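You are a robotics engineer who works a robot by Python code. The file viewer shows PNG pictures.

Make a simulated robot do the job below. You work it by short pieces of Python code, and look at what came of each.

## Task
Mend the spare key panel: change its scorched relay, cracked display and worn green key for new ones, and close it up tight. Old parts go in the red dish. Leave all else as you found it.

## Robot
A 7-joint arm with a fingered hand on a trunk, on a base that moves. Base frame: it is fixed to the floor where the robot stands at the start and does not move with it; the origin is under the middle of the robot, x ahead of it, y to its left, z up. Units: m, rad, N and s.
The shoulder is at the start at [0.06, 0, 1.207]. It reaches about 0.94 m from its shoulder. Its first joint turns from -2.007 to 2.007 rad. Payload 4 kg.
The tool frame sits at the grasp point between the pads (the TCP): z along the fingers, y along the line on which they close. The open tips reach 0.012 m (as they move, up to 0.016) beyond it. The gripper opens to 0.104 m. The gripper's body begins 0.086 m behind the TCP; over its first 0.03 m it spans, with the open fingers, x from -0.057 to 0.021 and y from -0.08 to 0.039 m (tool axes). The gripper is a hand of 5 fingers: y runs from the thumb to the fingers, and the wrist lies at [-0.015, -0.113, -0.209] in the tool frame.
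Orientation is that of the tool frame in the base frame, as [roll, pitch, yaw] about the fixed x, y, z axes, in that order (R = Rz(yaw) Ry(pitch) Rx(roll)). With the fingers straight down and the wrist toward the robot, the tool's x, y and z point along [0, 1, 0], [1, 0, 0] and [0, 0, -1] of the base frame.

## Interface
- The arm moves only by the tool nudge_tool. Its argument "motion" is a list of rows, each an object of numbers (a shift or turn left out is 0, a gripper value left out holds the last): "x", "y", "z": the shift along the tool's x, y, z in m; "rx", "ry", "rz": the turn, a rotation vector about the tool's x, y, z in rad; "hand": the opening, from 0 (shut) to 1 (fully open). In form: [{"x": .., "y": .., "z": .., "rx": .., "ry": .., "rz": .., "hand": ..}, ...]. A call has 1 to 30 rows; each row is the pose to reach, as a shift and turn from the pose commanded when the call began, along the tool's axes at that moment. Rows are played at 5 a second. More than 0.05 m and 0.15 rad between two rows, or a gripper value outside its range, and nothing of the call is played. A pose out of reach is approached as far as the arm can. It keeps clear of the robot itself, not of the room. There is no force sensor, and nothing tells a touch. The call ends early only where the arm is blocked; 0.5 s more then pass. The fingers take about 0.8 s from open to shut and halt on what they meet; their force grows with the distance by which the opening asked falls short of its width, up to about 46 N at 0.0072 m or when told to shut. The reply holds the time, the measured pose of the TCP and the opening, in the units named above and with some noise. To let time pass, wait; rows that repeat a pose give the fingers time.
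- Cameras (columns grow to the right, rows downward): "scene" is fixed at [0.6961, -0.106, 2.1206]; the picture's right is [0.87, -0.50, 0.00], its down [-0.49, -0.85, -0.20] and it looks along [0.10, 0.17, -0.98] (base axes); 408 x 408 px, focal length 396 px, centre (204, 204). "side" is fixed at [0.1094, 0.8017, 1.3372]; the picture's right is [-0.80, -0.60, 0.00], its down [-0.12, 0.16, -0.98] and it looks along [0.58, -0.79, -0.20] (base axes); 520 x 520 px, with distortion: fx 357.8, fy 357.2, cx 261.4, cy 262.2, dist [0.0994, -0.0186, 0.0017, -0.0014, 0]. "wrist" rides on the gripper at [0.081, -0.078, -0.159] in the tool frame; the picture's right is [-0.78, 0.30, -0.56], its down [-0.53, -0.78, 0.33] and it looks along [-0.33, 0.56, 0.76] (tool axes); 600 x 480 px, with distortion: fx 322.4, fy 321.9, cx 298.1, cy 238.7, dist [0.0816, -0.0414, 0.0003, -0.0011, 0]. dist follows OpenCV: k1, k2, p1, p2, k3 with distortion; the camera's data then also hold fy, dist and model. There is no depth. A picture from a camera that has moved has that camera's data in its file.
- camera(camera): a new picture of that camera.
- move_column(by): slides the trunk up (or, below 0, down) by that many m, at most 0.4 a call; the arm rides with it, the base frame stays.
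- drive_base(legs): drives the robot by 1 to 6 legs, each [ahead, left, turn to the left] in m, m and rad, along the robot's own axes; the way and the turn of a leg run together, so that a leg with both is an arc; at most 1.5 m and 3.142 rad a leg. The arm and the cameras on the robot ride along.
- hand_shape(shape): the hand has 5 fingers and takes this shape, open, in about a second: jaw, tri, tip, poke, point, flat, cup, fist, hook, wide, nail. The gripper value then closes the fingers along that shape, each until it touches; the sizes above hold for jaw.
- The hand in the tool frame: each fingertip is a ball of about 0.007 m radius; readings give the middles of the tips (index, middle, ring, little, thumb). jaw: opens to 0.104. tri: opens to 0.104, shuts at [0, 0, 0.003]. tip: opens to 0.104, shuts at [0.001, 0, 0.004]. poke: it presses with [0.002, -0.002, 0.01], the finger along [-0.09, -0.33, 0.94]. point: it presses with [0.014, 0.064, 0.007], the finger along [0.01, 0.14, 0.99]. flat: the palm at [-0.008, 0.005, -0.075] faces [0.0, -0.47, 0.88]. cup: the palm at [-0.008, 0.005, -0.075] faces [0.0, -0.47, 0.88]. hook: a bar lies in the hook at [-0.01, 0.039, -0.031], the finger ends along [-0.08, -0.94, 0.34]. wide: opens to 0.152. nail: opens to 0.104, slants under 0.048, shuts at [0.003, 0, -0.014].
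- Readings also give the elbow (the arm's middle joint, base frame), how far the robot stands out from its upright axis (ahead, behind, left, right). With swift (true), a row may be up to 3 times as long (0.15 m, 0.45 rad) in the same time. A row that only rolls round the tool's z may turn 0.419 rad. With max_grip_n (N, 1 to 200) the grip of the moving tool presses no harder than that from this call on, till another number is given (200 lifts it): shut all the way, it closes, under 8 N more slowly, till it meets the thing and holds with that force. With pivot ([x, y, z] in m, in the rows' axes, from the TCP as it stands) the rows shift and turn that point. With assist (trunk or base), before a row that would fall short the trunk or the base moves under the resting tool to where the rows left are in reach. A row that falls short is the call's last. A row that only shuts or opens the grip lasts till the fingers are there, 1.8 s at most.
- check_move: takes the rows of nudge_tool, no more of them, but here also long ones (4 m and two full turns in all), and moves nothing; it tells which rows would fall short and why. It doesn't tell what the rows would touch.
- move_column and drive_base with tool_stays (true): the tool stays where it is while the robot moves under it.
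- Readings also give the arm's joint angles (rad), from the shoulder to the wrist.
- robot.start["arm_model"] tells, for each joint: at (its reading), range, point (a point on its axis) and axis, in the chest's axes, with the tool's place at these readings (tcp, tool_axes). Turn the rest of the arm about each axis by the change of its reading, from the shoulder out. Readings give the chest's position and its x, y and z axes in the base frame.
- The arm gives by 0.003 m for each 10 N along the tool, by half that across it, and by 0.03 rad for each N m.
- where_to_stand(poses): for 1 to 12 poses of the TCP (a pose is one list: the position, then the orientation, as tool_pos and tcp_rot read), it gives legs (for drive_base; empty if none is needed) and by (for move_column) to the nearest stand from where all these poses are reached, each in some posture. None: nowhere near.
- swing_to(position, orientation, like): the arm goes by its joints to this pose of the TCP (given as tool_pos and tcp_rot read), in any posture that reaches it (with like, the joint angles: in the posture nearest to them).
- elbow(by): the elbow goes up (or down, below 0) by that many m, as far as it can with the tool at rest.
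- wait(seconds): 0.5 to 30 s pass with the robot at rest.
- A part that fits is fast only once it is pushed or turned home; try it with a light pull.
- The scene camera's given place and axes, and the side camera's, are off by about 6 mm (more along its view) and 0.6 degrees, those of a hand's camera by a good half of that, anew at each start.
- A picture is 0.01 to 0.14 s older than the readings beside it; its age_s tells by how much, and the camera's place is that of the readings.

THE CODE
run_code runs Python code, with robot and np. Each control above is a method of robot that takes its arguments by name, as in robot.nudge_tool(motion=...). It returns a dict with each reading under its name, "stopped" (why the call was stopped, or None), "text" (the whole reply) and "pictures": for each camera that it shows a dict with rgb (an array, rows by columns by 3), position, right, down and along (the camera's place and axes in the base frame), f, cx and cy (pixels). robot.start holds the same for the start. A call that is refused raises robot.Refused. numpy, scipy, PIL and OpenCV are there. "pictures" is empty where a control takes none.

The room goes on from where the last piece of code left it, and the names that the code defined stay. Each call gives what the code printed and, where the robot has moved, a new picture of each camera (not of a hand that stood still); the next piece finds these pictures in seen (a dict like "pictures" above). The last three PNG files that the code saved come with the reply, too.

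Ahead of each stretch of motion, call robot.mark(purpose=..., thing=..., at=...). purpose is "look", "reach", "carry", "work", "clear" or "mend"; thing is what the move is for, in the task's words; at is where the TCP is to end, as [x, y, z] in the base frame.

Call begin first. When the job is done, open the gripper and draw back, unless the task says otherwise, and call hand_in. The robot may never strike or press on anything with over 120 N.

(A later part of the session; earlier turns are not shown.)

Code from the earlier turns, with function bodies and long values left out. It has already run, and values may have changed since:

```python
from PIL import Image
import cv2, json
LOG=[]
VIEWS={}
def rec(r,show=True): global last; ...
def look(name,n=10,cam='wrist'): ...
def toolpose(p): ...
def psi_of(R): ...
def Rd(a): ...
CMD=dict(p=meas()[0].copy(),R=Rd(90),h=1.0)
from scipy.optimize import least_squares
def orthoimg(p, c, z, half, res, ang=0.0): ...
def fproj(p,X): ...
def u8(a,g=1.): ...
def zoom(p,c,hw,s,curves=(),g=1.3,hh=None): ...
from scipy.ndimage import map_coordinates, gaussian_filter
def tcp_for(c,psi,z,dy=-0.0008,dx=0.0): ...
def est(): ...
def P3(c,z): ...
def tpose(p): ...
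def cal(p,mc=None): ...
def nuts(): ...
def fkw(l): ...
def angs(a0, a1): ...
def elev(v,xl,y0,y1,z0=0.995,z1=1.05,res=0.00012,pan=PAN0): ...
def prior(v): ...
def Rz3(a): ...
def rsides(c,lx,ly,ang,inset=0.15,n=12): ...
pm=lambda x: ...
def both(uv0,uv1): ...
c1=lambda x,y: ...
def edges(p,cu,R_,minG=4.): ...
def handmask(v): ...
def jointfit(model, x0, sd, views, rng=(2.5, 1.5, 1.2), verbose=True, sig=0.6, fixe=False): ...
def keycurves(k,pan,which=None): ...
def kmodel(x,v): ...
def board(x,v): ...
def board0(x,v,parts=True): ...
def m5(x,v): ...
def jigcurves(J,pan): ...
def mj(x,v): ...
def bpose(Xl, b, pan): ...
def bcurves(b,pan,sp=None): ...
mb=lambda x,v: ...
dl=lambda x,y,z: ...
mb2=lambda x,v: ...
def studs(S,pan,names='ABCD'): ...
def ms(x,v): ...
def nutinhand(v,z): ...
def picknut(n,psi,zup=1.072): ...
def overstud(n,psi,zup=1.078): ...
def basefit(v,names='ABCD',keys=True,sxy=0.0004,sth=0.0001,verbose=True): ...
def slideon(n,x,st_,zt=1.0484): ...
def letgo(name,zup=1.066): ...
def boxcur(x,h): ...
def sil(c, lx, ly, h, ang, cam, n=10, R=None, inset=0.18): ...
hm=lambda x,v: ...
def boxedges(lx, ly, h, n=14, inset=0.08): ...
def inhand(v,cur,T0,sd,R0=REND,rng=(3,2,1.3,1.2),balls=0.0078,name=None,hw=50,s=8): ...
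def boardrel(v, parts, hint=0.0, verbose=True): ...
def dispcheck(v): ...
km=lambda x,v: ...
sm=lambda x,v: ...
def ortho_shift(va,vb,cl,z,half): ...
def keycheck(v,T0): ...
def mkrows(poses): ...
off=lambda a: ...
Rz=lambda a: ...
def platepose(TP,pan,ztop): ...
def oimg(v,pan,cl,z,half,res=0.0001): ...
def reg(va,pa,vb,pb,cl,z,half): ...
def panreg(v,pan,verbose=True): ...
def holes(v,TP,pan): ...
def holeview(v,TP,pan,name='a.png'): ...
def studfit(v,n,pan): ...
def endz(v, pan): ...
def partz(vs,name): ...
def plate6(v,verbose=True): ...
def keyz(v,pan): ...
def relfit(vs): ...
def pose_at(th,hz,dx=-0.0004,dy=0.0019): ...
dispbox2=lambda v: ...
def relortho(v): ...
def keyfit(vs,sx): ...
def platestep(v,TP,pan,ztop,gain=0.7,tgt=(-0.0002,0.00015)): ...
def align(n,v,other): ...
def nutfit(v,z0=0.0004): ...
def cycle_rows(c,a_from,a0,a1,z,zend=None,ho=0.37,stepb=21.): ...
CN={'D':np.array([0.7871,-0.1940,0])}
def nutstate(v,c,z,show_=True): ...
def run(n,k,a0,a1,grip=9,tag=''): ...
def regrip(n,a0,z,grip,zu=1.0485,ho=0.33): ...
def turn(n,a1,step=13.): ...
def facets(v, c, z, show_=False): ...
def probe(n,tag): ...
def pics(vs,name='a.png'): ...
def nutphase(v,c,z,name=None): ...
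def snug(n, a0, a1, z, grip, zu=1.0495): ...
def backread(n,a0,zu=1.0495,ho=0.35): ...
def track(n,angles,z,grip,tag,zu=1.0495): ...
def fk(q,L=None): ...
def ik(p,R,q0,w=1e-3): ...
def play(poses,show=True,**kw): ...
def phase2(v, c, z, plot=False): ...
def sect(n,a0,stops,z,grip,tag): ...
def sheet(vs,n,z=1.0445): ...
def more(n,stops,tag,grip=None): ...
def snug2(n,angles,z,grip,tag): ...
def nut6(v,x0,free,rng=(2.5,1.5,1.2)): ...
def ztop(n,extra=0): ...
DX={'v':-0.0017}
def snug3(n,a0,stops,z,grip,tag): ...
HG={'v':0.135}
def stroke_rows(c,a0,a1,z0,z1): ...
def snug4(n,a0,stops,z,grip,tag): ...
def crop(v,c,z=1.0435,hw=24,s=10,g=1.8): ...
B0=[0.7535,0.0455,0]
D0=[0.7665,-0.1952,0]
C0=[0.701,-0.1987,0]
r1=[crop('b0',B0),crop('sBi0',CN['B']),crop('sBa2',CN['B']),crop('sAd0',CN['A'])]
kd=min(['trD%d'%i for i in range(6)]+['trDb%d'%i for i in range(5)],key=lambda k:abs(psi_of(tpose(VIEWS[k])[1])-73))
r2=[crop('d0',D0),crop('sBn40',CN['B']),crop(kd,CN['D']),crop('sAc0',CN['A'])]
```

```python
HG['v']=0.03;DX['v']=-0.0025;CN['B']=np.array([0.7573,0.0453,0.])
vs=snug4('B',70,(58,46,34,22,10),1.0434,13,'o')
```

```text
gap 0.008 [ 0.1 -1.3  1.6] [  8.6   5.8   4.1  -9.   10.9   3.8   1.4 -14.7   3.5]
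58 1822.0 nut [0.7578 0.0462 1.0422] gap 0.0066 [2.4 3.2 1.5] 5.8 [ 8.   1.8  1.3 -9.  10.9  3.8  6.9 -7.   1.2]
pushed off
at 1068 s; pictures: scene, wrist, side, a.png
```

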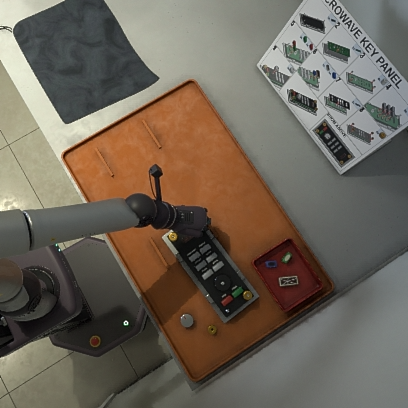

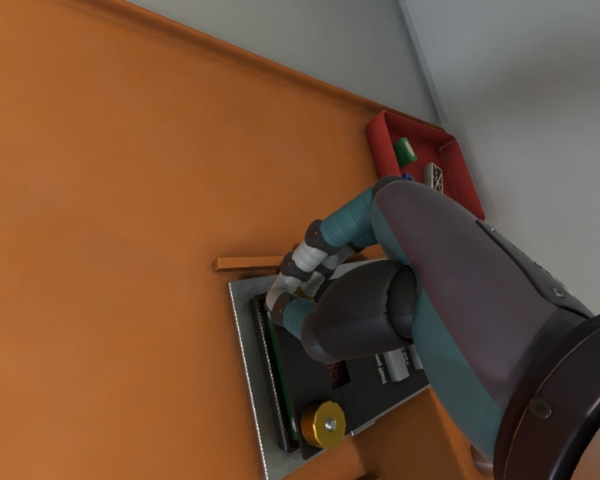

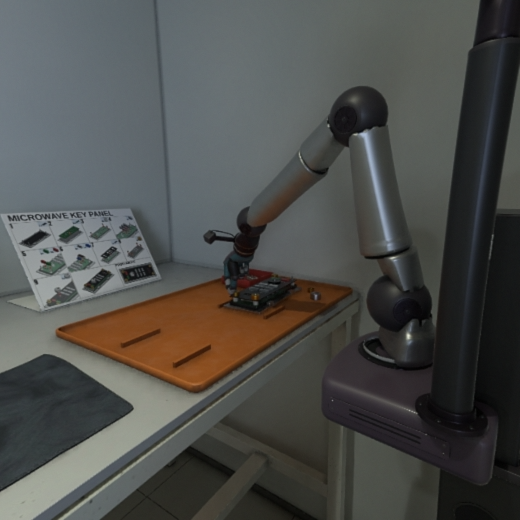

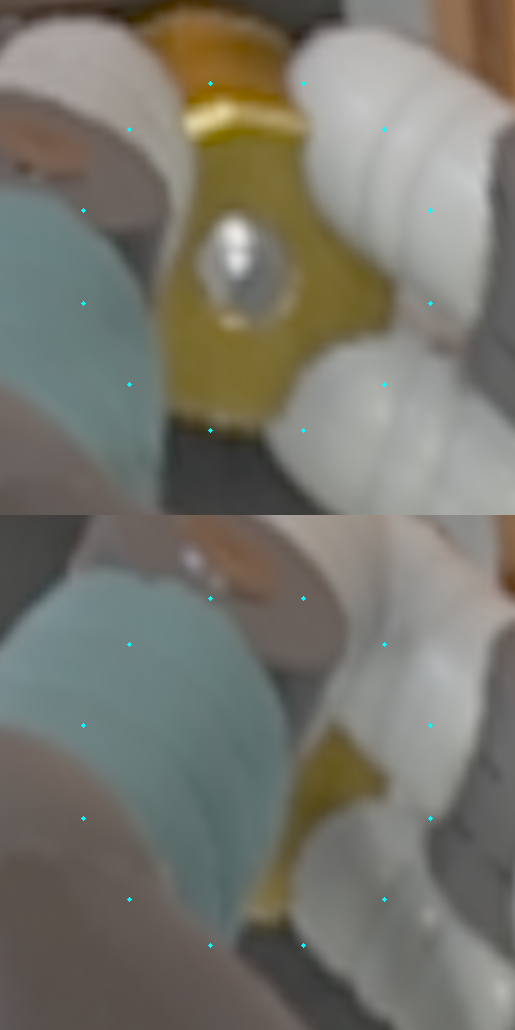

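```python
HG['v']=0.092;DX['v']=-0.001;CN['B']=np.array([0.7575,0.0455,0.])
vs=snug4('B',79,(67,55,43,31,19),1.044,15,'p')
```

```text
gap 0.0137 [ 0.  -2.3  0.8] [  8.4   9.    2.4  -8.7  10.4   2.9   1.4 -13.9   2. ]
67 1834.0 nut [0.7577 0.0451 1.043 ] gap 0.0131 [ 0.5 -0.5  0.1] 1.4 [  8.2   8.1   3.1  -7.5  11.2   2.5  -2.6 -14.2   1.8]
55 1846.0 nut [0.7571 0.0459 1.0434] gap 0.0106 [-0.7 -3.6 -0.7] -0.1 [  7.9   9.2   2.7  -9.7   8.5   2.   -3.9 -13.4   1.5]
pushed off
at 1074 s; pictures: scene, wrist, side, a.png
```

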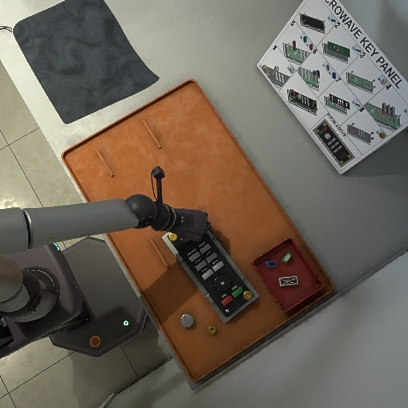

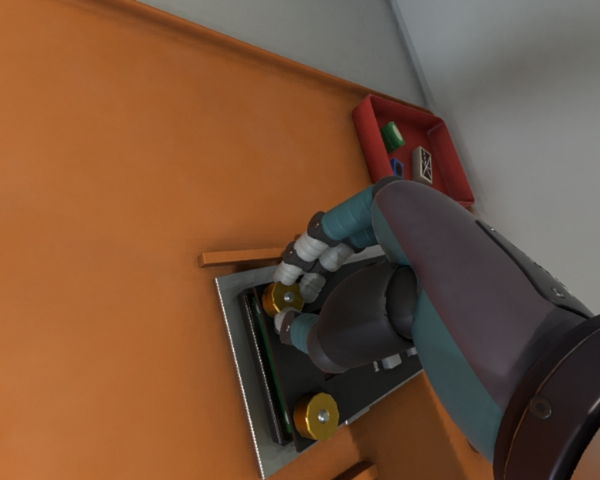

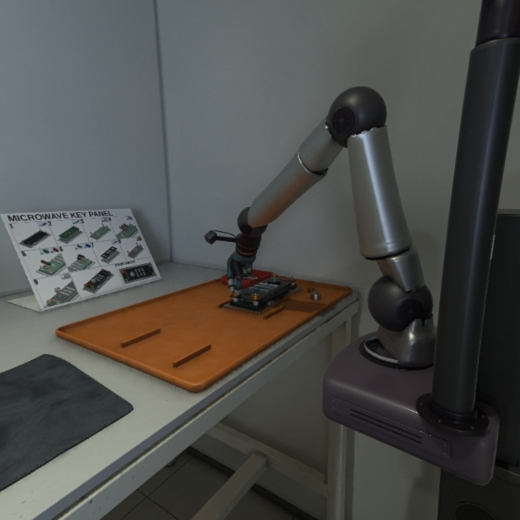

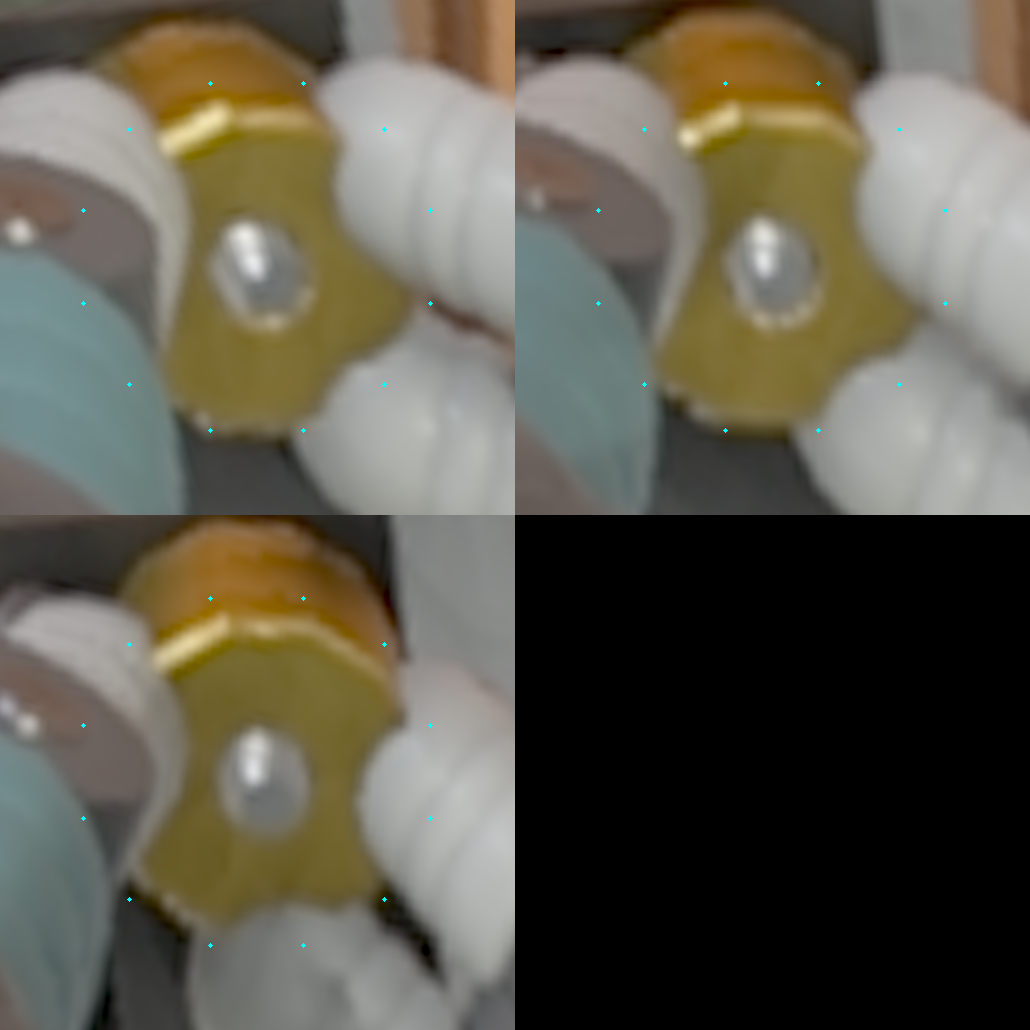

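```python
def protr(v,c,dbg=False):
    p=cal(VIEWS[v]);x=nutstate(v,np.array(c),1.0435)[0];cam=p['position'];a0=np.arctan2(*(cam[:2]-x[:2])[::-1]);z=1.0435
    tanv=np.hypot(*(cam[:2]-x[:2]))/(cam[2]-z);img=p['f32']
    def rad(cen,A,rr):
        X=np.stack([cen[0]+rr[None]*np.cos(A)[:,None],cen[1]+rr[None]*np.sin(A)[:,None],np.full((len(A),len(rr)),z)],-1);uv=fproj(p,X.reshape(-1,3)).reshape(len(A),len(rr),2)
        return np.stack([map_coordinates(img[...,k],[uv[...,1],uv[...,0]],order=3,prefilter=True) for k in range(3)],-1)
    # centre on the plane z of the nut's top
    u=np.array([np.cos(a0),np.sin(a0)]);cen=x[:2]+u*(z-x[2])*tanv
    for it in range(2):
        rr=np.linspace(0.009,0.0135,91);pts=[]
        A=a0+np.radians(np.linspace(-32,22,37));pr=rad(cen,A,rr);g=pr[...,1]+pr[...,2];w=np.clip(g-(0.5*g.max(1,keepdims=True)+0.5*g[:,:12].mean(1,keepdims=True)),0,None)+1e-9
        r1=(w*rr).sum(1)/w.sum(1);P1=cen+r1[:,None]*np.c_[np.cos(A),np.sin(A)]
        A2=a0+np.pi+np.radians(np.linspace(-42,-2,29));pr=rad(cen,A2,rr);g=pr[...,1]-pr[...,2];lo=g[:,-10:].mean(1,keepdims=True);hi=g[:,:12].mean(1,keepdims=True)
        r2=rr[0]+np.clip((g-lo)/(hi-lo),0,1).sum(1)*(rr[1]-rr[0]);P2=cen+r2[:,None]*np.c_[np.cos(A2),np.sin(A2)]
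        def poly(P,cc,ph):
            d=P-cc;a=(np.arctan2(d[:,1],d[:,0])-ph)%(np.pi/6)-np.pi/12;return np.hypot(*d.T)*np.cos(a)
        best=None
        for ph in np.radians(np.arange(0,30,5)):
            s=least_squares(lambda q:np.r_[poly(P1,cen+q[:2]*1e-3,q[2])*1e3-q[3],poly(P2,cen+q[:2]*1e-3,q[2])*1e3-q[3]-0.45,0.02*q[:2]],[0,0,ph,10.6],loss='cauchy',f_scale=0.1)
            if best is None or s.cost<best.cost:best=s
        cen=cen+best.x[:2]*1e-3
    # stud blob: grey against yellow
    o=orthoimg(p,cen,z,0.007,0.00005,a0);gr=(o[...,1]-o[...,2]);ring=np.hypot(*np.mgrid[-140:141,-140:141])
    bg=np.median(gr[(ring>105)&(ring<130)]);cov=np.clip(1-gr/bg,0,1);prof=cov[140-16:140+17].mean(0)
    xs=np.arange(-140,141)*0.05;i=140
    while prof[i]>0.5:i-=1
    far=xs[i]+(0.5-prof[i])/(prof[i+1]-prof[i])*0.05
    br=o[...,2]*(ring<70);w=np.clip(br-0.75*br.max(),0,None);hl=(w*xs[None]).sum()/w.sum()
    return dict(v=v,psi=round(psi_of(tpose(VIEWS[v])[1])),ph=round(np.degrees(best.x[2])%30,1),R=round(best.x[3],2),cost=round(best.cost,2),far=round(far,2),hl=round(hl,2),tan=round(tanv,2))
for v,c_ in [('b0',B0),('c0',C0),('d0',D0)]+[(k,CN['B']) for k in('sBa1','sBa2','sBa3','sBc3','sBd0','sBd1','sBd2','sBe1','sBe2','gBf','sBf00','sBf10','sBf20','sBn20','sBn30','sBn40','gBp','sBp00','sBp10')]+[(k,CN['A']) for k in('sAa1','sAa2','sAb3','sAc0','sAc1','sAc2','gAd','sAd0','sAd1','sAd2')]:
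    try:print(protr(v,c_))
    except Exception as e:print(v,e)
```

```text
{'v': 'b0', 'psi': 35, 'ph': np.float64(5.4), 'R': np.float64(10.55), 'cost': np.float64(0.15), 'far': np.float64(-3.61), 'hl': np.float64(1.3), 'tan': np.float64(0.7)}
{'v': 'c0', 'psi': 27, 'ph': np.float64(4.9), 'R': np.float64(10.27), 'cost': np.float64(0.23), 'far': np.float64(-3.88), 'hl': np.float64(0.59), 'tan': np.float64(0.69)}
{'v': 'd0', 'psi': 73, 'ph': np.float64(5.8), 'R': np.float64(10.49), 'cost': np.float64(0.11), 'far': np.float64(-3.69), 'hl': np.float64(1.21), 'tan': np.float64(0.7)}
{'v': 'sBa1', 'psi': 85, 'ph': np.float64(8.9), 'R': np.float64(10.49), 'cost': np.float64(0.33), 'far': np.float64(-2.99), 'hl': np.float64(1.12), 'tan': np.float64(0.7)}
{'v': 'sBa2', 'psi': 40, 'ph': np.float64(26.7), 'R': np.float64(10.44), 'cost': np.float64(0.23), 'far': np.float64(-3.73), 'hl': np.float64(1.81), 'tan': np.float64(0.7)}
{'v': 'sBa3', 'psi': 25, 'ph': np.float64(11.2), 'R': np.float64(10.42), 'cost': np.float64(0.31), 'far': np.float64(-3.8), 'hl': np.float64(0.48), 'tan': np.float64(0.7)}
{'v': 'sBc3', 'psi': 85, 'ph': np.float64(27.2), 'R': np.float64(10.51), 'cost': np.float64(0.41), 'far': np.float64(-2.76), 'hl': np.float64(1.22), 'tan': np.float64(0.69)}
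{'v': 'sBd0', 'psi': 70, 'ph': np.float64(27.7), 'R': np.float64(10.53), 'cost': np.float64(0.51), 'far': np.float64(-2.98), 'hl': np.float64(1.4), 'tan': np.float64(0.68)}
{'v': 'sBd1', 'psi': 55, 'ph': np.float64(6.0), 'R': np.float64(10.6), 'cost': np.float64(0.38), 'far': np.float64(-3.67), 'hl': np.float64(0.75), 'tan': np.float64(0.67)}
{'v': 'sBd2', 'psi': 40, 'ph': np.float64(23.3), 'R': np.float64(10.37), 'cost': np.float64(0.43), 'far': np.float64(-3.2), 'hl': np.float64(1.34), 'tan': np.float64(0.68)}
{'v': 'sBe1', 'psi': 80, 'ph': np.float64(0.5), 'R': np.float64(10.16), 'cost': np.float64(0.48), 'far': np.float64(-3.65), 'hl': np.float64(1.09), 'tan': np.float64(0.69)}
{'v': 'sBe2', 'psi': 65, 'ph': np.float64(20.1), 'R': np.float64(9.63), 'cost': np.float64(0.24), 'far': np.float64(-4.62), 'hl': np.float64(0.16), 'tan': np.float64(0.68)}
{'v': 'gBf', 'psi': 65, 'ph': np.float64(23.2), 'R': np.float64(10.52), 'cost': np.float64(0.39), 'far': np.float64(-3.06), 'hl': np.float64(0.89), 'tan': np.float64(0.71)}
{'v': 'sBf00', 'psi': 55, 'ph': np.float64(20.2), 'R': np.float64(10.16), 'cost': np.float64(0.49), 'far': np.float64(-4.05), 'hl': np.float64(-0.03), 'tan': np.float64(0.71)}
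{'v': 'sBf10', 'psi': 45, 'ph': np.float64(27.2), 'R': np.float64(10.36), 'cost': np.float64(0.37), 'far': np.float64(-3.87), 'hl': np.float64(1.12), 'tan': np.float64(0.7)}
{'v': 'sBf20', 'psi': 33, 'ph': np.float64(7.6), 'R': np.float64(9.74), 'cost': np.float64(0.23), 'far': np.float64(-5.05), 'hl': np.float64(0.47), 'tan': np.float64(0.68)}
{'v': 'sBn20', 'psi': 94, 'ph': np.float64(23.6), 'R': np.float64(10.45), 'cost': np.float64(0.26), 'far': np.float64(-3.67), 'hl': np.float64(0.89), 'tan': np.float64(0.69)}
{'v': 'sBn30', 'psi': 82, 'ph': np.float64(23.9), 'R': np.float64(10.46), 'cost': np.float64(0.33), 'far': np.float64(-3.52), 'hl': np.float64(1.04), 'tan': np.float64(0.69)}
{'v': 'sBn40', 'psi': 70, 'ph': np.float64(1.8), 'R': np.float64(10.47), 'cost': np.float64(0.22), 'far': np.float64(-3.55), 'hl': np.float64(1.31), 'tan': np.float64(0.7)}
{'v': 'gBp', 'psi': 79, 'ph': np.float64(11.3), 'R': np.float64(10.52), 'cost': np.float64(0.59), 'far': np.float64(-3.39), 'hl': np.float64(1.09), 'tan': np.float64(0.7)}
{'v': 'sBp00', 'psi': 67, 'ph': np.float64(9.9), 'R': np.float64(10.5), 'cost': np.float64(0.35), 'far': np.float64(-3.49), 'hl': np.float64(1.09), 'tan': np.float64(0.71)}
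{'v': 'sBp10', 'psi': 55, 'ph': np.float64(12.1), 'R': np.float64(10.38), 'cost': np.float64(0.37), 'far': np.float64(-3.98), 'hl': np.float64(0.71), 'tan': np.float64(0.68)}
{'v': 'sAa1', 'psi': 85, 'ph': np.float64(23.4), 'R': np.float64(10.43), 'cost': np.float64(0.34), 'far': np.float64(-2.94), 'hl': np.float64(0.96), 'tan': np.float64(0.7)}
{'v': 'sAa2', 'psi': 40, 'ph': np.float64(14.1), 'R': np.float64(10.56), 'cost': np.float64(0.34), 'far': np.float64(-3.37), 'hl': np.float64(1.81), 'tan': np.float64(0.69)}
{'v': 'sAb3', 'psi': 87, 'ph': np.float64(7.2), 'R': np.float64(10.46), 'cost': np.float64(0.3), 'far': np.float64(-3.0), 'hl': np.float64(1.11), 'tan': np.float64(0.69)}
{'v': 'sAc0', 'psi': 72, 'ph': np.float64(24.3), 'R': np.float64(10.33), 'cost': np.float64(0.34), 'far': np.float64(-3.24), 'hl': np.float64(1.13), 'tan': np.float64(0.69)}
{'v': 'sAc1', 'psi': 57, 'ph': np.float64(21.6), 'R': np.float64(10.4), 'cost': np.float64(0.46), 'far': np.float64(-2.95), 'hl': np.float64(0.53), 'tan': np.float64(0.7)}
{'v': 'sAc2', 'psi': 42, 'ph': np.float64(22.0), 'R': np.float64(10.46), 'cost': np.float64(0.42), 'far': np.float64(-4.01), 'hl': np.float64(1.46), 'tan': np.float64(0.69)}
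{'v': 'gAd', 'psi': 42, 'ph': np.float64(26.0), 'R': np.float64(10.42), 'cost': np.float64(0.17), 'far': np.float64(-3.65), 'hl': np.float64(1.53), 'tan': np.float64(0.69)}
{'v': 'sAd0', 'psi': 32, 'ph': np.float64(22.0), 'R': np.float64(10.34), 'cost': np.float64(0.14), 'far': np.float64(-3.94), 'hl': np.float64(0.82), 'tan': np.float64(0.69)}
{'v': 'sAd1', 'psi': 22, 'ph': np.float64(23.2), 'R': np.float64(10.3), 'cost': np.float64(0.21), 'far': np.float64(-3.85), 'hl': np.float64(-0.07), 'tan': np.float64(0.7)}
{'v': 'sAd2', 'psi': 13, 'ph': np.float64(16.1), 'R': np.float64(10.43), 'cost': np.float64(0.32), 'far': np.float64(-3.96), 'hl': np.float64(0.88), 'tan': np.float64(0.7)}
at 1074 s; pictures: none, as the robot has not moved
```

```python
def yawerr(v):
    L=VIEWS[v]['st'];a=np.radians(psi_of(L['cmd'][1]));w=lambda x:(x+np.pi)%(2*np.pi)-np.pi
    y1=w(L['tcp_rot'][2]-a);y2=w(np.radians(psi_of(toolpose(VIEWS[v])[1]))-a);y3=w(np.radians(psi_of(fk(L['joint angles'],L)[1]))-a)
    t=np.array(L['fingertips'])[[0,1,4]]*1e3
    return '%-7s psi %4.0f  yaw read %5.1f cam %5.1f joints %5.1f  thumb x %5.1f index x %5.1f middle x %5.1f gap %.4f'%(v,np.degrees(a),y1*1e3,y2*1e3,y3*1e3,t[2,0],t[0,0],t[1,0],L['finger_gap'])
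ks=list(VIEWS);i0=ks.index('nD_1108')
for k in ks[i0:]:
    try:print(yawerr(k))
    except Exception as e:print(k,e)
```

```text
0.0169
sAa0    psi  130  yaw read   4.1 cam   2.5 joints   2.7  thumb x   0.2 index x   9.0 middle x  -9.0 gap 0.0132
sAa1    psi   85  yaw read   1.5 cam   2.3 joints   0.2  thumb x  -0.5 index x   8.6 middle x  -8.8 gap 0.0125
sAa2    psi   40  yaw read  -0.1 cam   1.9 joints   2.5  thumb x  -0.1 index x   9.3 middle x  -8.7 gap 0.0123
sAa3    psi   -5  yaw read   2.3 cam   1.6 joints   0.6  thumb x  -0.4 index x   8.7 middle x  -8.7 gap 0.0122
sAa4    psi  -50  yaw read   5.7 cam   7.1 joints   4.9  thumb x  -0.4 index x   8.7 middle x  -9.4 gap 0.0122
sAa5    psi  -68  yaw read   5.8 cam   5.3 joints   6.4  thumb x  -0.6 index x   8.7 middle x  -9.4 gap 0.0121
sAb0    psi  132  yaw read   0.2 cam  -0.4 joints  -0.5  thumb x  -0.3 index x   8.0 middle x  -9.4 gap 0.0142
sAb1    psi  117  yaw read   2.0 cam   2.4 joints   3.5  thumb x  -1.5 index x   8.0 middle x  -8.1 gap 0.0119
sAb2    psi  102  yaw read   1.8 cam   0.1 joints   1.6  thumb x  -1.9 index x   8.0 middle x  -8.8 gap 0.0115
sAb3    psi   87  yaw read   0.6 cam   1.8 joints   0.0  thumb x  -0.9 index x   8.0 middle x  -8.8 gap 0.0113
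sAc0    psi   72  yaw read  -0.6 cam  -0.6 joints   1.4  thumb x  -0.8 index x   8.0 middle x -10.0 gap 0.0117
sAc1    psi   57  yaw read   3.2 cam   3.7 joints   4.8  thumb x  -0.6 index x   8.1 middle x  -9.9 gap 0.0129
sAc2    psi   42  yaw read   4.0 cam   5.6 joints   6.5  thumb x   1.0 index x   8.5 middle x  -9.0 gap 0.0119
gAd     psi   42  yaw read   3.0 cam   4.8 joints   2.1  thumb x  -1.1 index x   8.9 middle x  -8.7 gap 0.0149
sAd0    psi   32  yaw read   4.5 cam   2.4 joints   3.9  thumb x  -2.3 index x   8.9 middle x  -8.8 gap 0.0129
sAd1    psi   22  yaw read   5.0 cam   5.1 joints   6.8  thumb x  -3.7 index x   9.4 middle x  -8.2 gap 0.0125
sAd2    psi   12  yaw read   8.6 cam   9.3 joints   9.8  thumb x  -1.7 index x   9.4 middle x -10.8 gap 0.0126
nB_208  psi  -68  yaw read   5.8 cam   4.9 joints   5.8  thumb x  -1.1 index x   9.5 middle x  -9.3 gap 0.0139
nB_416  psi  -68  yaw read   3.8 cam   4.4 joints   4.2  thumb x  -1.3 index x   8.6 middle x  -8.9 gap 0.0147
nB_624  psi  -68  yaw read   3.8 cam   2.9 joints   2.6  thumb x   0.4 index x   9.4 middle x  -9.5 gap 0.0168
nB_832  psi  -68  yaw read   3.8 cam   4.7 joints   6.4  thumb x   0.3 index x   8.9 middle x  -8.3 gap 0.0168
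nB_1040 psi  -68  yaw read   3.8 cam   3.9 joints   4.1  thumb x  -0.4 index x   9.0 middle x  -8.6 gap 0.0172
nB_1248 psi  -68  yaw read   8.8 cam   6.6 joints   7.9  thumb x  -0.3 index x   8.9 middle x  -9.2 gap 0.0149
sBa0    psi  130  yaw read   3.1 cam   3.0 joints   2.3  thumb x  -1.7 index x   9.1 middle x  -7.8 gap 0.0146
sBa1    psi   85  yaw read   0.5 cam   1.7 joints   1.6  thumb x   0.6 index x   8.9 middle x  -8.9 gap 0.0108
sBa2    psi   40  yaw read  -3.1 cam  -1.2 joints  -0.4  thumb x  -1.3 index x   8.9 middle x  -8.9 gap 0.0107
sBa3    psi   25  yaw read   0.7 cam  -1.1 joints  -1.3  thumb x  -1.3 index x   8.5 middle x  -9.3 gap 0.0122
sBb0    psi  -20  yaw read   8.1 cam   7.5 joints   5.7  thumb x   0.6 index x   8.5 middle x  -9.3 gap 0.0116
sBb1    psi  -35  yaw read   0.9 cam  -0.6 joints  -0.6  thumb x   1.0 index x   8.5 middle x  -9.3 gap 0.0116
sBb2    psi  -50  yaw read   7.7 cam   4.0 joints   7.3  thumb x   0.1 index x   8.5 middle x  -9.3 gap 0.0128
sBb3    psi  -65  yaw read  -0.5 cam   1.7 joints   0.1  thumb x   0.1 index x   8.5 middle x  -8.6 gap 0.0129
sBc0    psi  130  yaw read   2.1 cam   2.9 joints   2.0  thumb x  -0.3 index x   8.5 middle x  -8.6 gap 0.0150
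sBc1    psi  115  yaw read  -4.1 cam  -1.6 joints  -0.7  thumb x   0.6 index x   7.7 middle x  -9.5 gap 0.0137
sBc2    psi  100  yaw read  -2.3 cam  -1.3 joints  -2.6  thumb x  -0.6 index x   8.7 middle x  -9.5 gap 0.0082
sBc3    psi   85  yaw read  -1.5 cam  -3.2 joints  -1.0  thumb x  -1.2 index x  10.9 middle x -10.2 gap 0.0042
gBd     psi   85  yaw read  -1.5 cam  -1.4 joints  -1.0  thumb x   0.8 index x  10.0 middle x  -8.9 gap 0.0056
sBd0    psi   70  yaw read  -1.7 cam  -1.4 joints  -1.8  thumb x  -2.9 index x  10.6 middle x -10.8 gap 0.0042
sBd1    psi   55  yaw read  -2.9 cam  -2.2 joints  -1.1  thumb x  -4.9 index x  11.9 middle x -10.8 gap 0.0038
sBd2    psi   40  yaw read  -0.1 cam  -1.7 joints  -1.8  thumb x  -5.1 index x  11.7 middle x -10.8 gap 0.0038
oB      psi  110  yaw read  -1.9 cam  -0.9 joints   0.6  thumb x  -0.3 index x   9.5 middle x  -8.7 gap 0.0423
gBe     psi  110  yaw read  -1.9 cam  -1.5 joints  -1.1  thumb x   0.3 index x  10.4 middle x  -8.6 gap 0.0097
sBe0    psi   95  yaw read   1.9 cam   0.4 joints   0.1  thumb x  -3.4 index x  10.6 middle x  -9.0 gap 0.0047
sBe1    psi   80  yaw read   3.7 cam   1.4 joints   3.6  thumb x  -6.5 index x  10.6 middle x  -8.7 gap 0.0040
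sBe2    psi   65  yaw read  -5.5 cam  -5.9 joints  -4.2  thumb x  -7.3 index x  10.0 middle x  -8.8 gap 0.0029
gBf     psi   65  yaw read  -2.5 cam   0.9 joints  -0.7  thumb x  -0.5 index x   7.8 middle x  -9.1 gap 0.0178
sBf00   psi   55  yaw read   2.1 cam   1.7 joints   1.0  thumb x  -1.7 index x   9.7 middle x  -9.2 gap 0.0131
sBf10   psi   45  yaw read   2.6 cam   1.1 joints   0.1  thumb x  -4.2 index x   9.7 middle x  -8.8 gap 0.0107
sBf20   psi   33  yaw read  -7.0 cam  -5.9 joints  -6.1  thumb x  -7.0 index x   9.2 middle x  -9.1 gap 0.0063
gBg     psi   55  yaw read   0.1 cam   1.2 joints   0.3  thumb x   0.6 index x  10.2 middle x  -8.9 gap 0.0049
sBh0    psi   46  yaw read   1.1 cam   3.4 joints  -0.1  thumb x  -2.8 index x   9.0 middle x  -8.9 gap 0.0043
sBi0    psi   37  yaw read  -1.8 cam  -1.4 joints  -2.2  thumb x  -2.6 index x  10.0 middle x  -8.9 gap 0.0036
sBj00   psi   27  yaw read   0.8 cam   1.2 joints   1.7  thumb x  -4.3 index x  10.0 middle x  -8.9 gap 0.0034
sBj10   psi   17  yaw read   2.3 cam   3.0 joints   2.4  thumb x  -4.3 index x  10.0 middle x  -8.9 gap 0.0034
sBj20   psi    7  yaw read   2.8 cam   2.5 joints   2.5  thumb x  -5.3 index x   9.8 middle x  -8.9 gap 0.0037
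sBk00   psi   -5  yaw read  -0.7 cam   1.4 joints  -0.2  thumb x  -6.1 index x   9.8 middle x  -8.0 gap 0.0019
sBk10   psi  -17  yaw read  -1.3 cam  -0.6 joints  -0.7  thumb x  -6.1 index x   9.2 middle x  -8.4 gap 0.0024
sBk20   psi  -29  yaw read   2.1 cam   0.8 joints   2.4  thumb x  -6.1 index x   9.2 middle x  -8.4 gap 0.0022
sBk30   psi  -41  yaw read  -2.4 cam  -0.2 joints  -2.3  thumb x  -6.1 index x   9.2 middle x  -9.4 gap 0.0019
sBk40   psi  -53  yaw read   4.0 cam   2.8 joints   2.7  thumb x  -6.4 index x   9.2 middle x  -8.5 gap 0.0024
gBl     psi  130  yaw read  -1.9 cam   0.3 joints  -2.4  thumb x  -1.6 index x   8.6 middle x  -9.2 gap 0.0078
sBm00   psi  118  yaw read  -0.5 cam   0.1 joints   0.1  thumb x  -3.6 index x  10.9 middle x  -9.7 gap 0.0025
gBn     psi  130  yaw read  -2.9 cam   4.2 joints   0.3  thumb x   0.5 index x   9.3 middle x  -9.0 gap 0.0138
sBn00   psi  118  yaw read  -3.5 cam  -0.4 joints  -1.1  thumb x   0.3 index x   8.9 middle x  -9.1 gap 0.0103
sBn10   psi  106  yaw read   1.0 cam  -0.1 joints   0.4  thumb x   0.3 index x   9.5 middle x  -7.7 gap 0.0114
sBn20   psi   94  yaw read  -1.6 cam  -1.4 joints   0.8  thumb x  -0.8 index x   7.9 middle x  -7.8 gap 0.0113
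sBn30   psi   82  yaw read   0.8 cam   1.5 joints   2.1  thumb x  -0.4 index x   8.6 middle x  -8.0 gap 0.0111
sBn40   psi   70  yaw read  -1.7 cam   2.7 joints   0.6  thumb x  -0.4 index x   8.6 middle x  -9.3 gap 0.0138
gBo     psi   70  yaw read   1.3 cam   2.9 joints   1.2  thumb x   1.4 index x   8.6 middle x  -9.0 gap 0.0080
sBo00   psi   58  yaw read   4.7 cam   5.9 joints   5.3  thumb x   6.9 index x   8.0 middle x  -9.0 gap 0.0066
gBp     psi   79  yaw read   0.2 cam   1.7 joints   1.8  thumb x   1.4 index x   8.4 middle x  -8.7 gap 0.0137
sBp00   psi   67  yaw read   1.6 cam   1.4 joints   1.2  thumb x  -2.6 index x   8.2 middle x  -7.5 gap 0.0131
sBp10   psi   55  yaw read   0.1 cam  -0.1 joints   2.6  thumb x  -3.9 index x   7.9 middle x  -9.7 gap 0.0106
at 1074 s; pictures: none, as the robot has not moved
```

```python
HG['v']=0.124
vs=['sBp10']
for i,a in enumerate((44,33,22,11,0)):
    vs+=more('B',(a,),'q%d'%i,15)
    if np.linalg.norm((est()-CMD['p'])[:2])>0.005:break
sheet(vs,'B')
for v in vs:print(protr(v,CN['B']))
```

```text
44 1857.0 nut [0.7575 0.0454 1.0435] gap 0.0132 [ 1.6 -0.8  0.6] 0.6 [  9.2  12.2   3.7  -9.3  11.8   3.4  -1.5 -17.    2.4]
33 1868.0 nut [0.7571 0.0453 1.0431] gap 0.0114 [ 0.1 -0.4  0.5] 2.0 [  8.7  13.    4.   -9.4  10.9   4.1  -2.  -15.8   3.4]
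22 1879.0 nut [0.7559 0.0454 1.0434] gap 0.0135 [-1.1 -0.3  1.1] -1.0 [  7.5  12.9   3.5  -9.4  12.4   4.3  -2.  -15.8   3.4]
11 1890.0 nut [0.7574 0.0445 1.0433] gap 0.0126 [ 1.5 -0.8  0.9] -0.4 [  8.9  12.8   4.3  -8.7  14.6   3.4   0.5 -15.1   3.1]
0 1901.0 nut [0.7571 0.0456 1.0431] gap 0.0124 [ 0.7 -0.8  0.5] -0.1 [  8.9  12.8   4.3  -8.7  14.6   3.4   0.  -18.2   4.1]
{'v': 'sBp10', 'psi': 55, 'ph': np.float64(12.1), 'R': np.float64(10.38), 'cost': np.float64(0.37), 'far': np.float64(-3.98), 'hl': np.float64(0.71), 'tan': np.float64(0.68)}
{'v': 'sBq00', 'psi': 44, 'ph': np.float64(15.3), 'R': np.float64(10.5), 'cost': np.float64(0.26), 'far': np.float64(-3.76), 'hl': np.float64(1.56), 'tan': np.float64(0.7)}
{'v': 'sBq10', 'psi': 33, 'ph': np.float64(17.9), 'R': np.float64(10.51), 'cost': np.float64(0.34), 'far': np.float64(-3.98), 'hl': np.float64(1.08), 'tan': np.float64(0.71)}
{'v': 'sBq20', 'psi': 22, 'ph': np.float64(15.7), 'R': np.float64(10.65), 'cost': np.float64(0.31), 'far': np.float64(-3.89), 'hl': np.float64(0.83), 'tan': np.float64(0.71)}
{'v': 'sBq30', 'psi': 11, 'ph': np.float64(21.7), 'R': np.float64(10.78), 'cost': np.float64(0.65), 'far': np.float64(-3.96), 'hl': np.float64(0.01), 'tan': np.float64(0.71)}
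{'v': 'sBq40', 'psi': 0, 'ph': np.float64(16.8), 'R': np.float64(10.67), 'cost': np.float64(0.38), 'far': np.float64(-3.89), 'hl': np.float64(-0.04), 'tan': np.float64(0.71)}
at 1080 s; pictures: scene, wrist, side, a.png
```

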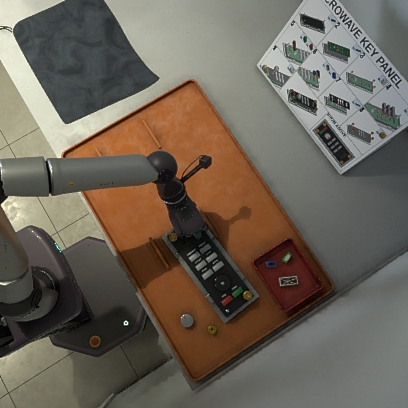

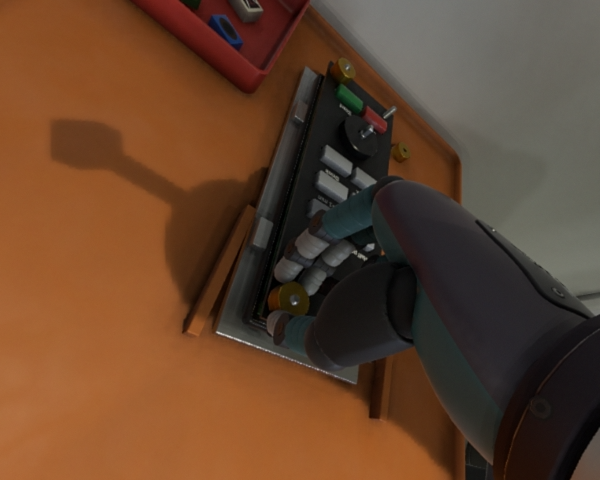

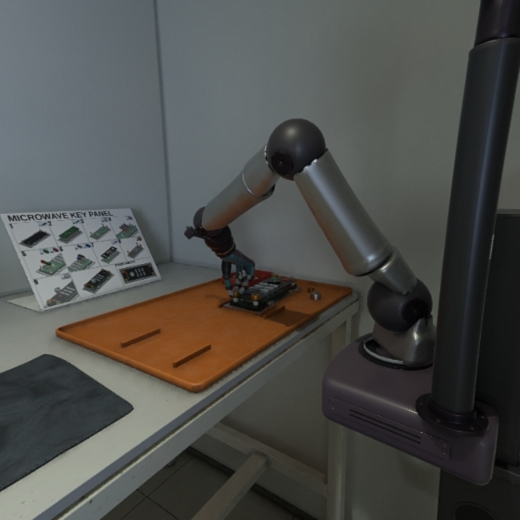

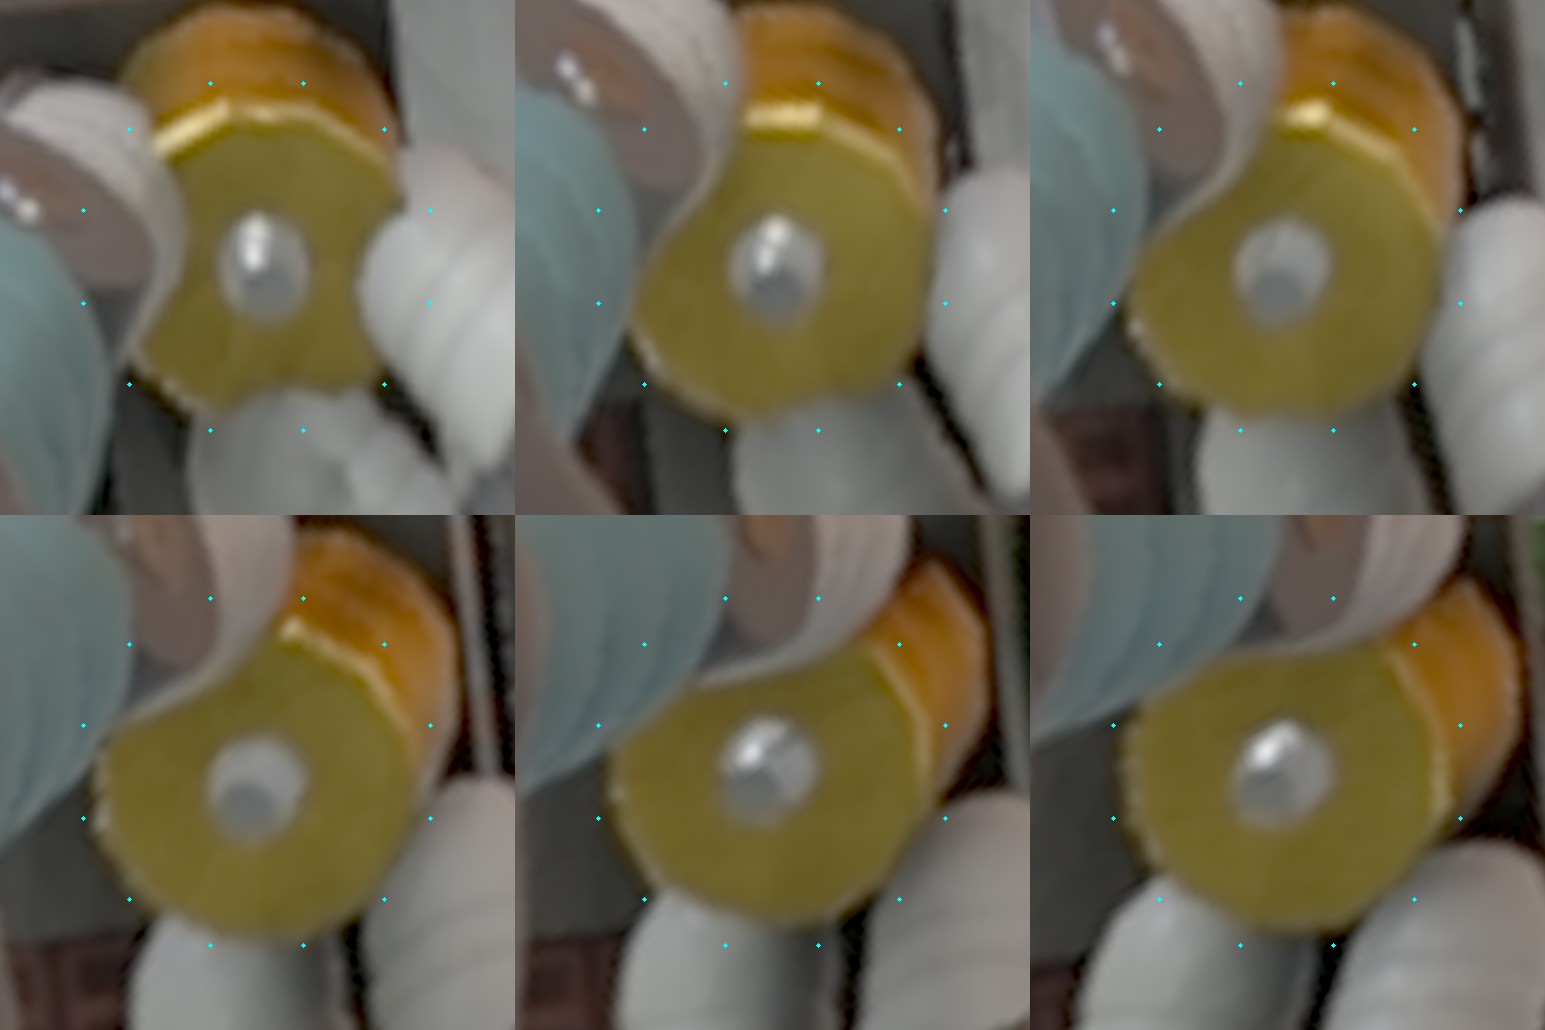

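```python
def cenfit(v,c,z=1.0435,near=(-32,22),far=(-42,-2)):
    p=cal(VIEWS[v]);x=nutstate(v,np.array(c),z)[0];cam=p['position'];a0=np.arctan2(*(cam[:2]-x[:2])[::-1])
    tanv=np.hypot(*(cam[:2]-x[:2]))/(cam[2]-z);u=np.array([np.cos(a0),np.sin(a0)]);return x[:2]+u*(z-x[2])*tanv,a0
ims=[]
for v,c_ in [('b0',B0),('sBq10',CN['B']),('sBf20',CN['B']),('sAd0',CN['A']),('c0',C0),('sBq20',CN['B']),('sBa3',CN['B']),('sAd1',CN['A'])]:
    cen,a0=cenfit(v,c_);im=u8(orthoimg(cal(VIEWS[v]),cen,1.0435,(0.014,0.009),0.00006,a0),2.2).copy()
    cv2.putText(im,v,(5,20),cv2.FONT_HERSHEY_SIMPLEX,0.6,(0,255,255),2);ims.append(im)
Image.fromarray(np.hstack([np.vstack(ims[:4]),np.vstack(ims[4:])])).save('a.png')
```

```text
at 1080 s; pictures: a.png
```

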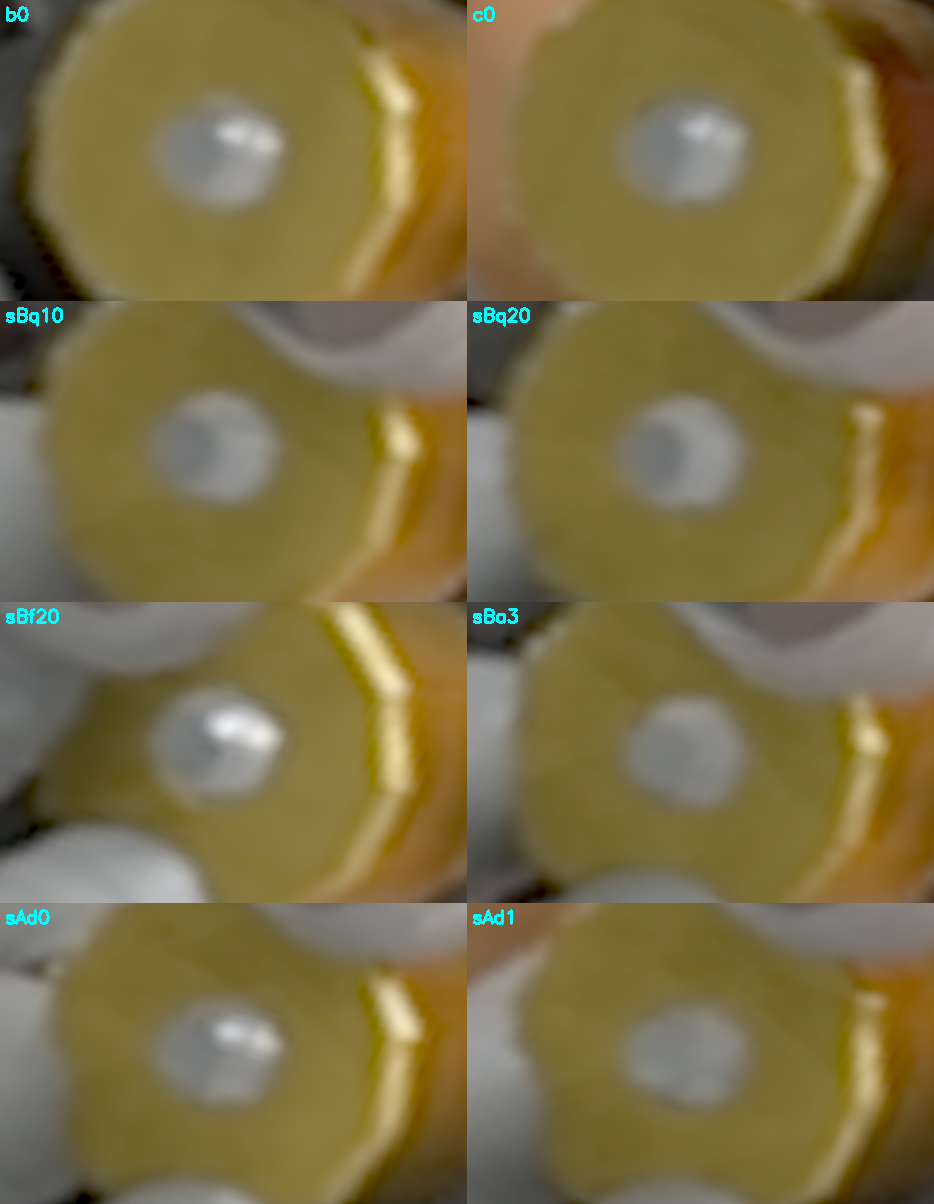

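```python
for k in ks[i0:ks.index('n0A')]:
    try:print(yawerr(k),'z',round(VIEWS[k]['st']['cmd'][0][2],4),protr(k,CN['D'])['ph'] if k[:2] in('tr','tD','sD') else '')
    except Exception as e:print(k,e)
ims=[]
for v,c_ in [('trD0',CN['D']),('trDb0',CN['D']),('sBb0',CN['B']),('sBk10',CN['B']),('trD3',CN['D']),('Dend',CN['D']),('sBb2',CN['B']),('sBk40',CN['B'])]:
    cen,a0=cenfit(v,c_);im=u8(orthoimg(cal(VIEWS[v]),cen,1.0435,(0.014,0.009),0.00006,a0),2.2).copy()
    cv2.putText(im,v,(5,20),cv2.FONT_HERSHEY_SIMPLEX,0.6,(0,255,255),2);ims.append(im)
Image.fromarray(np.hstack([np.vstack(ims[:4]),np.vstack(ims[4:])])).save('a.png')
```

```text
nD_1108 psi  -68  yaw read   6.8 cam   8.0 joints   8.2  thumb x  -0.8 index x   8.9 middle x  -7.9 gap 0.0158 z 1.0467 
nD_1266 psi  -68  yaw read   8.8 cam  12.4 joints  10.3  thumb x   1.2 index x   8.9 middle x  -8.8 gap 0.0170 z 1.0467 
nD_1424 psi  -68  yaw read   6.8 cam   8.4 joints   9.0  thumb x  -3.3 index x   8.6 middle x  -8.8 gap 0.0167 z 1.0467 
tD_a    psi  -20  yaw read  -0.9 cam   1.6 joints   0.8  thumb x  -0.1 index x   7.6 middle x  -7.4 gap 0.0155 z 1.0443 8.6
tD_b    psi  -35  yaw read   2.9 cam   4.9 joints   2.4  thumb x  -2.2 index x   9.1 middle x  -9.5 gap 0.0121 z 1.0443 11.8
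tD_c    psi  -65  yaw read   6.5 cam   7.8 joints   8.2  thumb x  -3.3 index x   9.1 middle x  -9.4 gap 0.0118 z 1.0443 5.1
tD_d    psi  -20  yaw read   1.1 cam   2.0 joints   4.6  thumb x  -0.2 index x   8.6 middle x  -7.8 gap 0.0175 z 1.0438 29.8
tD_e    psi  -34  yaw read  12.4 cam  12.2 joints  12.6  thumb x   0.7 index x   9.5 middle x  -8.5 gap 0.0102 z 1.0438 25.9
tD_f    psi  -47  yaw read  14.3 cam  14.0 joints  12.4  thumb x  -0.5 index x  10.0 middle x  -8.6 gap 0.0101 z 1.0438 12.6
tD_g    psi  -60  yaw read   7.2 cam   8.9 joints   7.4  thumb x   4.4 index x   8.4 middle x  -9.7 gap 0.0058 z 1.0438 0.2
tD_h    psi  -20  yaw read   0.1 cam  -0.4 joints   0.3  thumb x   0.1 index x   9.1 middle x  -9.0 gap 0.0390 z 1.0495 18.6
sD_1    psi  -17  yaw read  -3.3 cam  -0.5 joints  -0.9  thumb x   0.7 index x   8.5 middle x -10.0 gap 0.0363 z 1.0495 17.6
sD_2    psi  -17  yaw read  -2.3 cam  -0.6 joints  -1.2  thumb x  -0.2 index x   9.4 middle x  -9.5 gap 0.0376 z 1.0495 27.1
tD_i    psi  -54  yaw read   0.5 cam   1.2 joints  -1.5  thumb x   1.8 index x   7.7 middle x  -9.4 gap 0.0084 z 1.0442 19.3
sD_3    psi  -17  yaw read   1.7 cam   0.7 joints  -1.5  thumb x   0.0 index x   7.6 middle x  -8.3 gap 0.0364 z 1.0495 20.8
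sD_4    psi  -17  yaw read  -2.3 cam  -1.0 joints  -2.8  thumb x   0.9 index x   8.8 middle x  -7.6 gap 0.0371 z 1.0495 10.1
trD0    psi  -17  yaw read  -4.3 cam  -2.5 joints  -3.2  thumb x  -0.6 index x   8.8 middle x  -8.7 gap 0.0156 z 1.0448 10.6
trD1    psi  -27  yaw read   1.2 cam   2.7 joints   2.4  thumb x  -1.9 index x   7.9 middle x  -8.5 gap 0.0138 z 1.0448 11.6
trD2    psi  -37  yaw read   3.8 cam   5.6 joints   3.9  thumb x  -2.0 index x   7.9 middle x  -8.5 gap 0.0120 z 1.0448 11.0
trD3    psi  -47  yaw read   5.3 cam   4.1 joints   3.0  thumb x  -4.1 index x   8.5 middle x  -8.4 gap 0.0111 z 1.0448 8.9
trD4    psi  -57  yaw read   4.8 cam   4.4 joints   4.3  thumb x  -4.1 index x   7.6 middle x  -8.9 gap 0.0121 z 1.0448 14.6
trD5    psi  -67  yaw read   5.4 cam   4.2 joints   4.3  thumb x   0.1 index x   7.6 middle x  -9.6 gap 0.0122 z 1.0448 11.5
trDb0   psi  -17  yaw read  -1.3 cam  -1.8 joints  -3.0  thumb x   0.2 index x   8.7 middle x  -8.2 gap 0.0135 z 1.0448 7.5
trDb1   psi  -28  yaw read   6.7 cam   6.4 joints   5.1  thumb x  -2.0 index x   8.7 middle x  -9.3 gap 0.0135 z 1.0448 10.9
trDb2   psi  -39  yaw read   0.7 cam   2.4 joints   2.3  thumb x  -1.6 index x   9.5 middle x  -7.3 gap 0.0124 z 1.0448 15.0
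trDb3   psi  -50  yaw read   3.7 cam   1.1 joints   2.4  thumb x   6.2 index x   9.6 middle x  -9.9 gap 0.0128 z 1.0448 12.0
trDb4   psi  -61  yaw read   7.7 cam   7.6 joints   6.0  thumb x   3.1 index x   8.3 middle x -10.0 gap 0.0128 z 1.0448 2.2
Dend    psi  -52  yaw read  -2.4 cam   0.1 joints  -1.0  thumb x   0.0 index x   9.1 middle x  -9.1 gap 0.0404 z 1.072 
Dend2   psi   45  yaw read   0.6 cam   1.3 joints  -0.2  thumb x   0.0 index x   9.1 middle x  -9.1 gap 0.0404 z 1.078
at 1080 s; pictures: a.png
```

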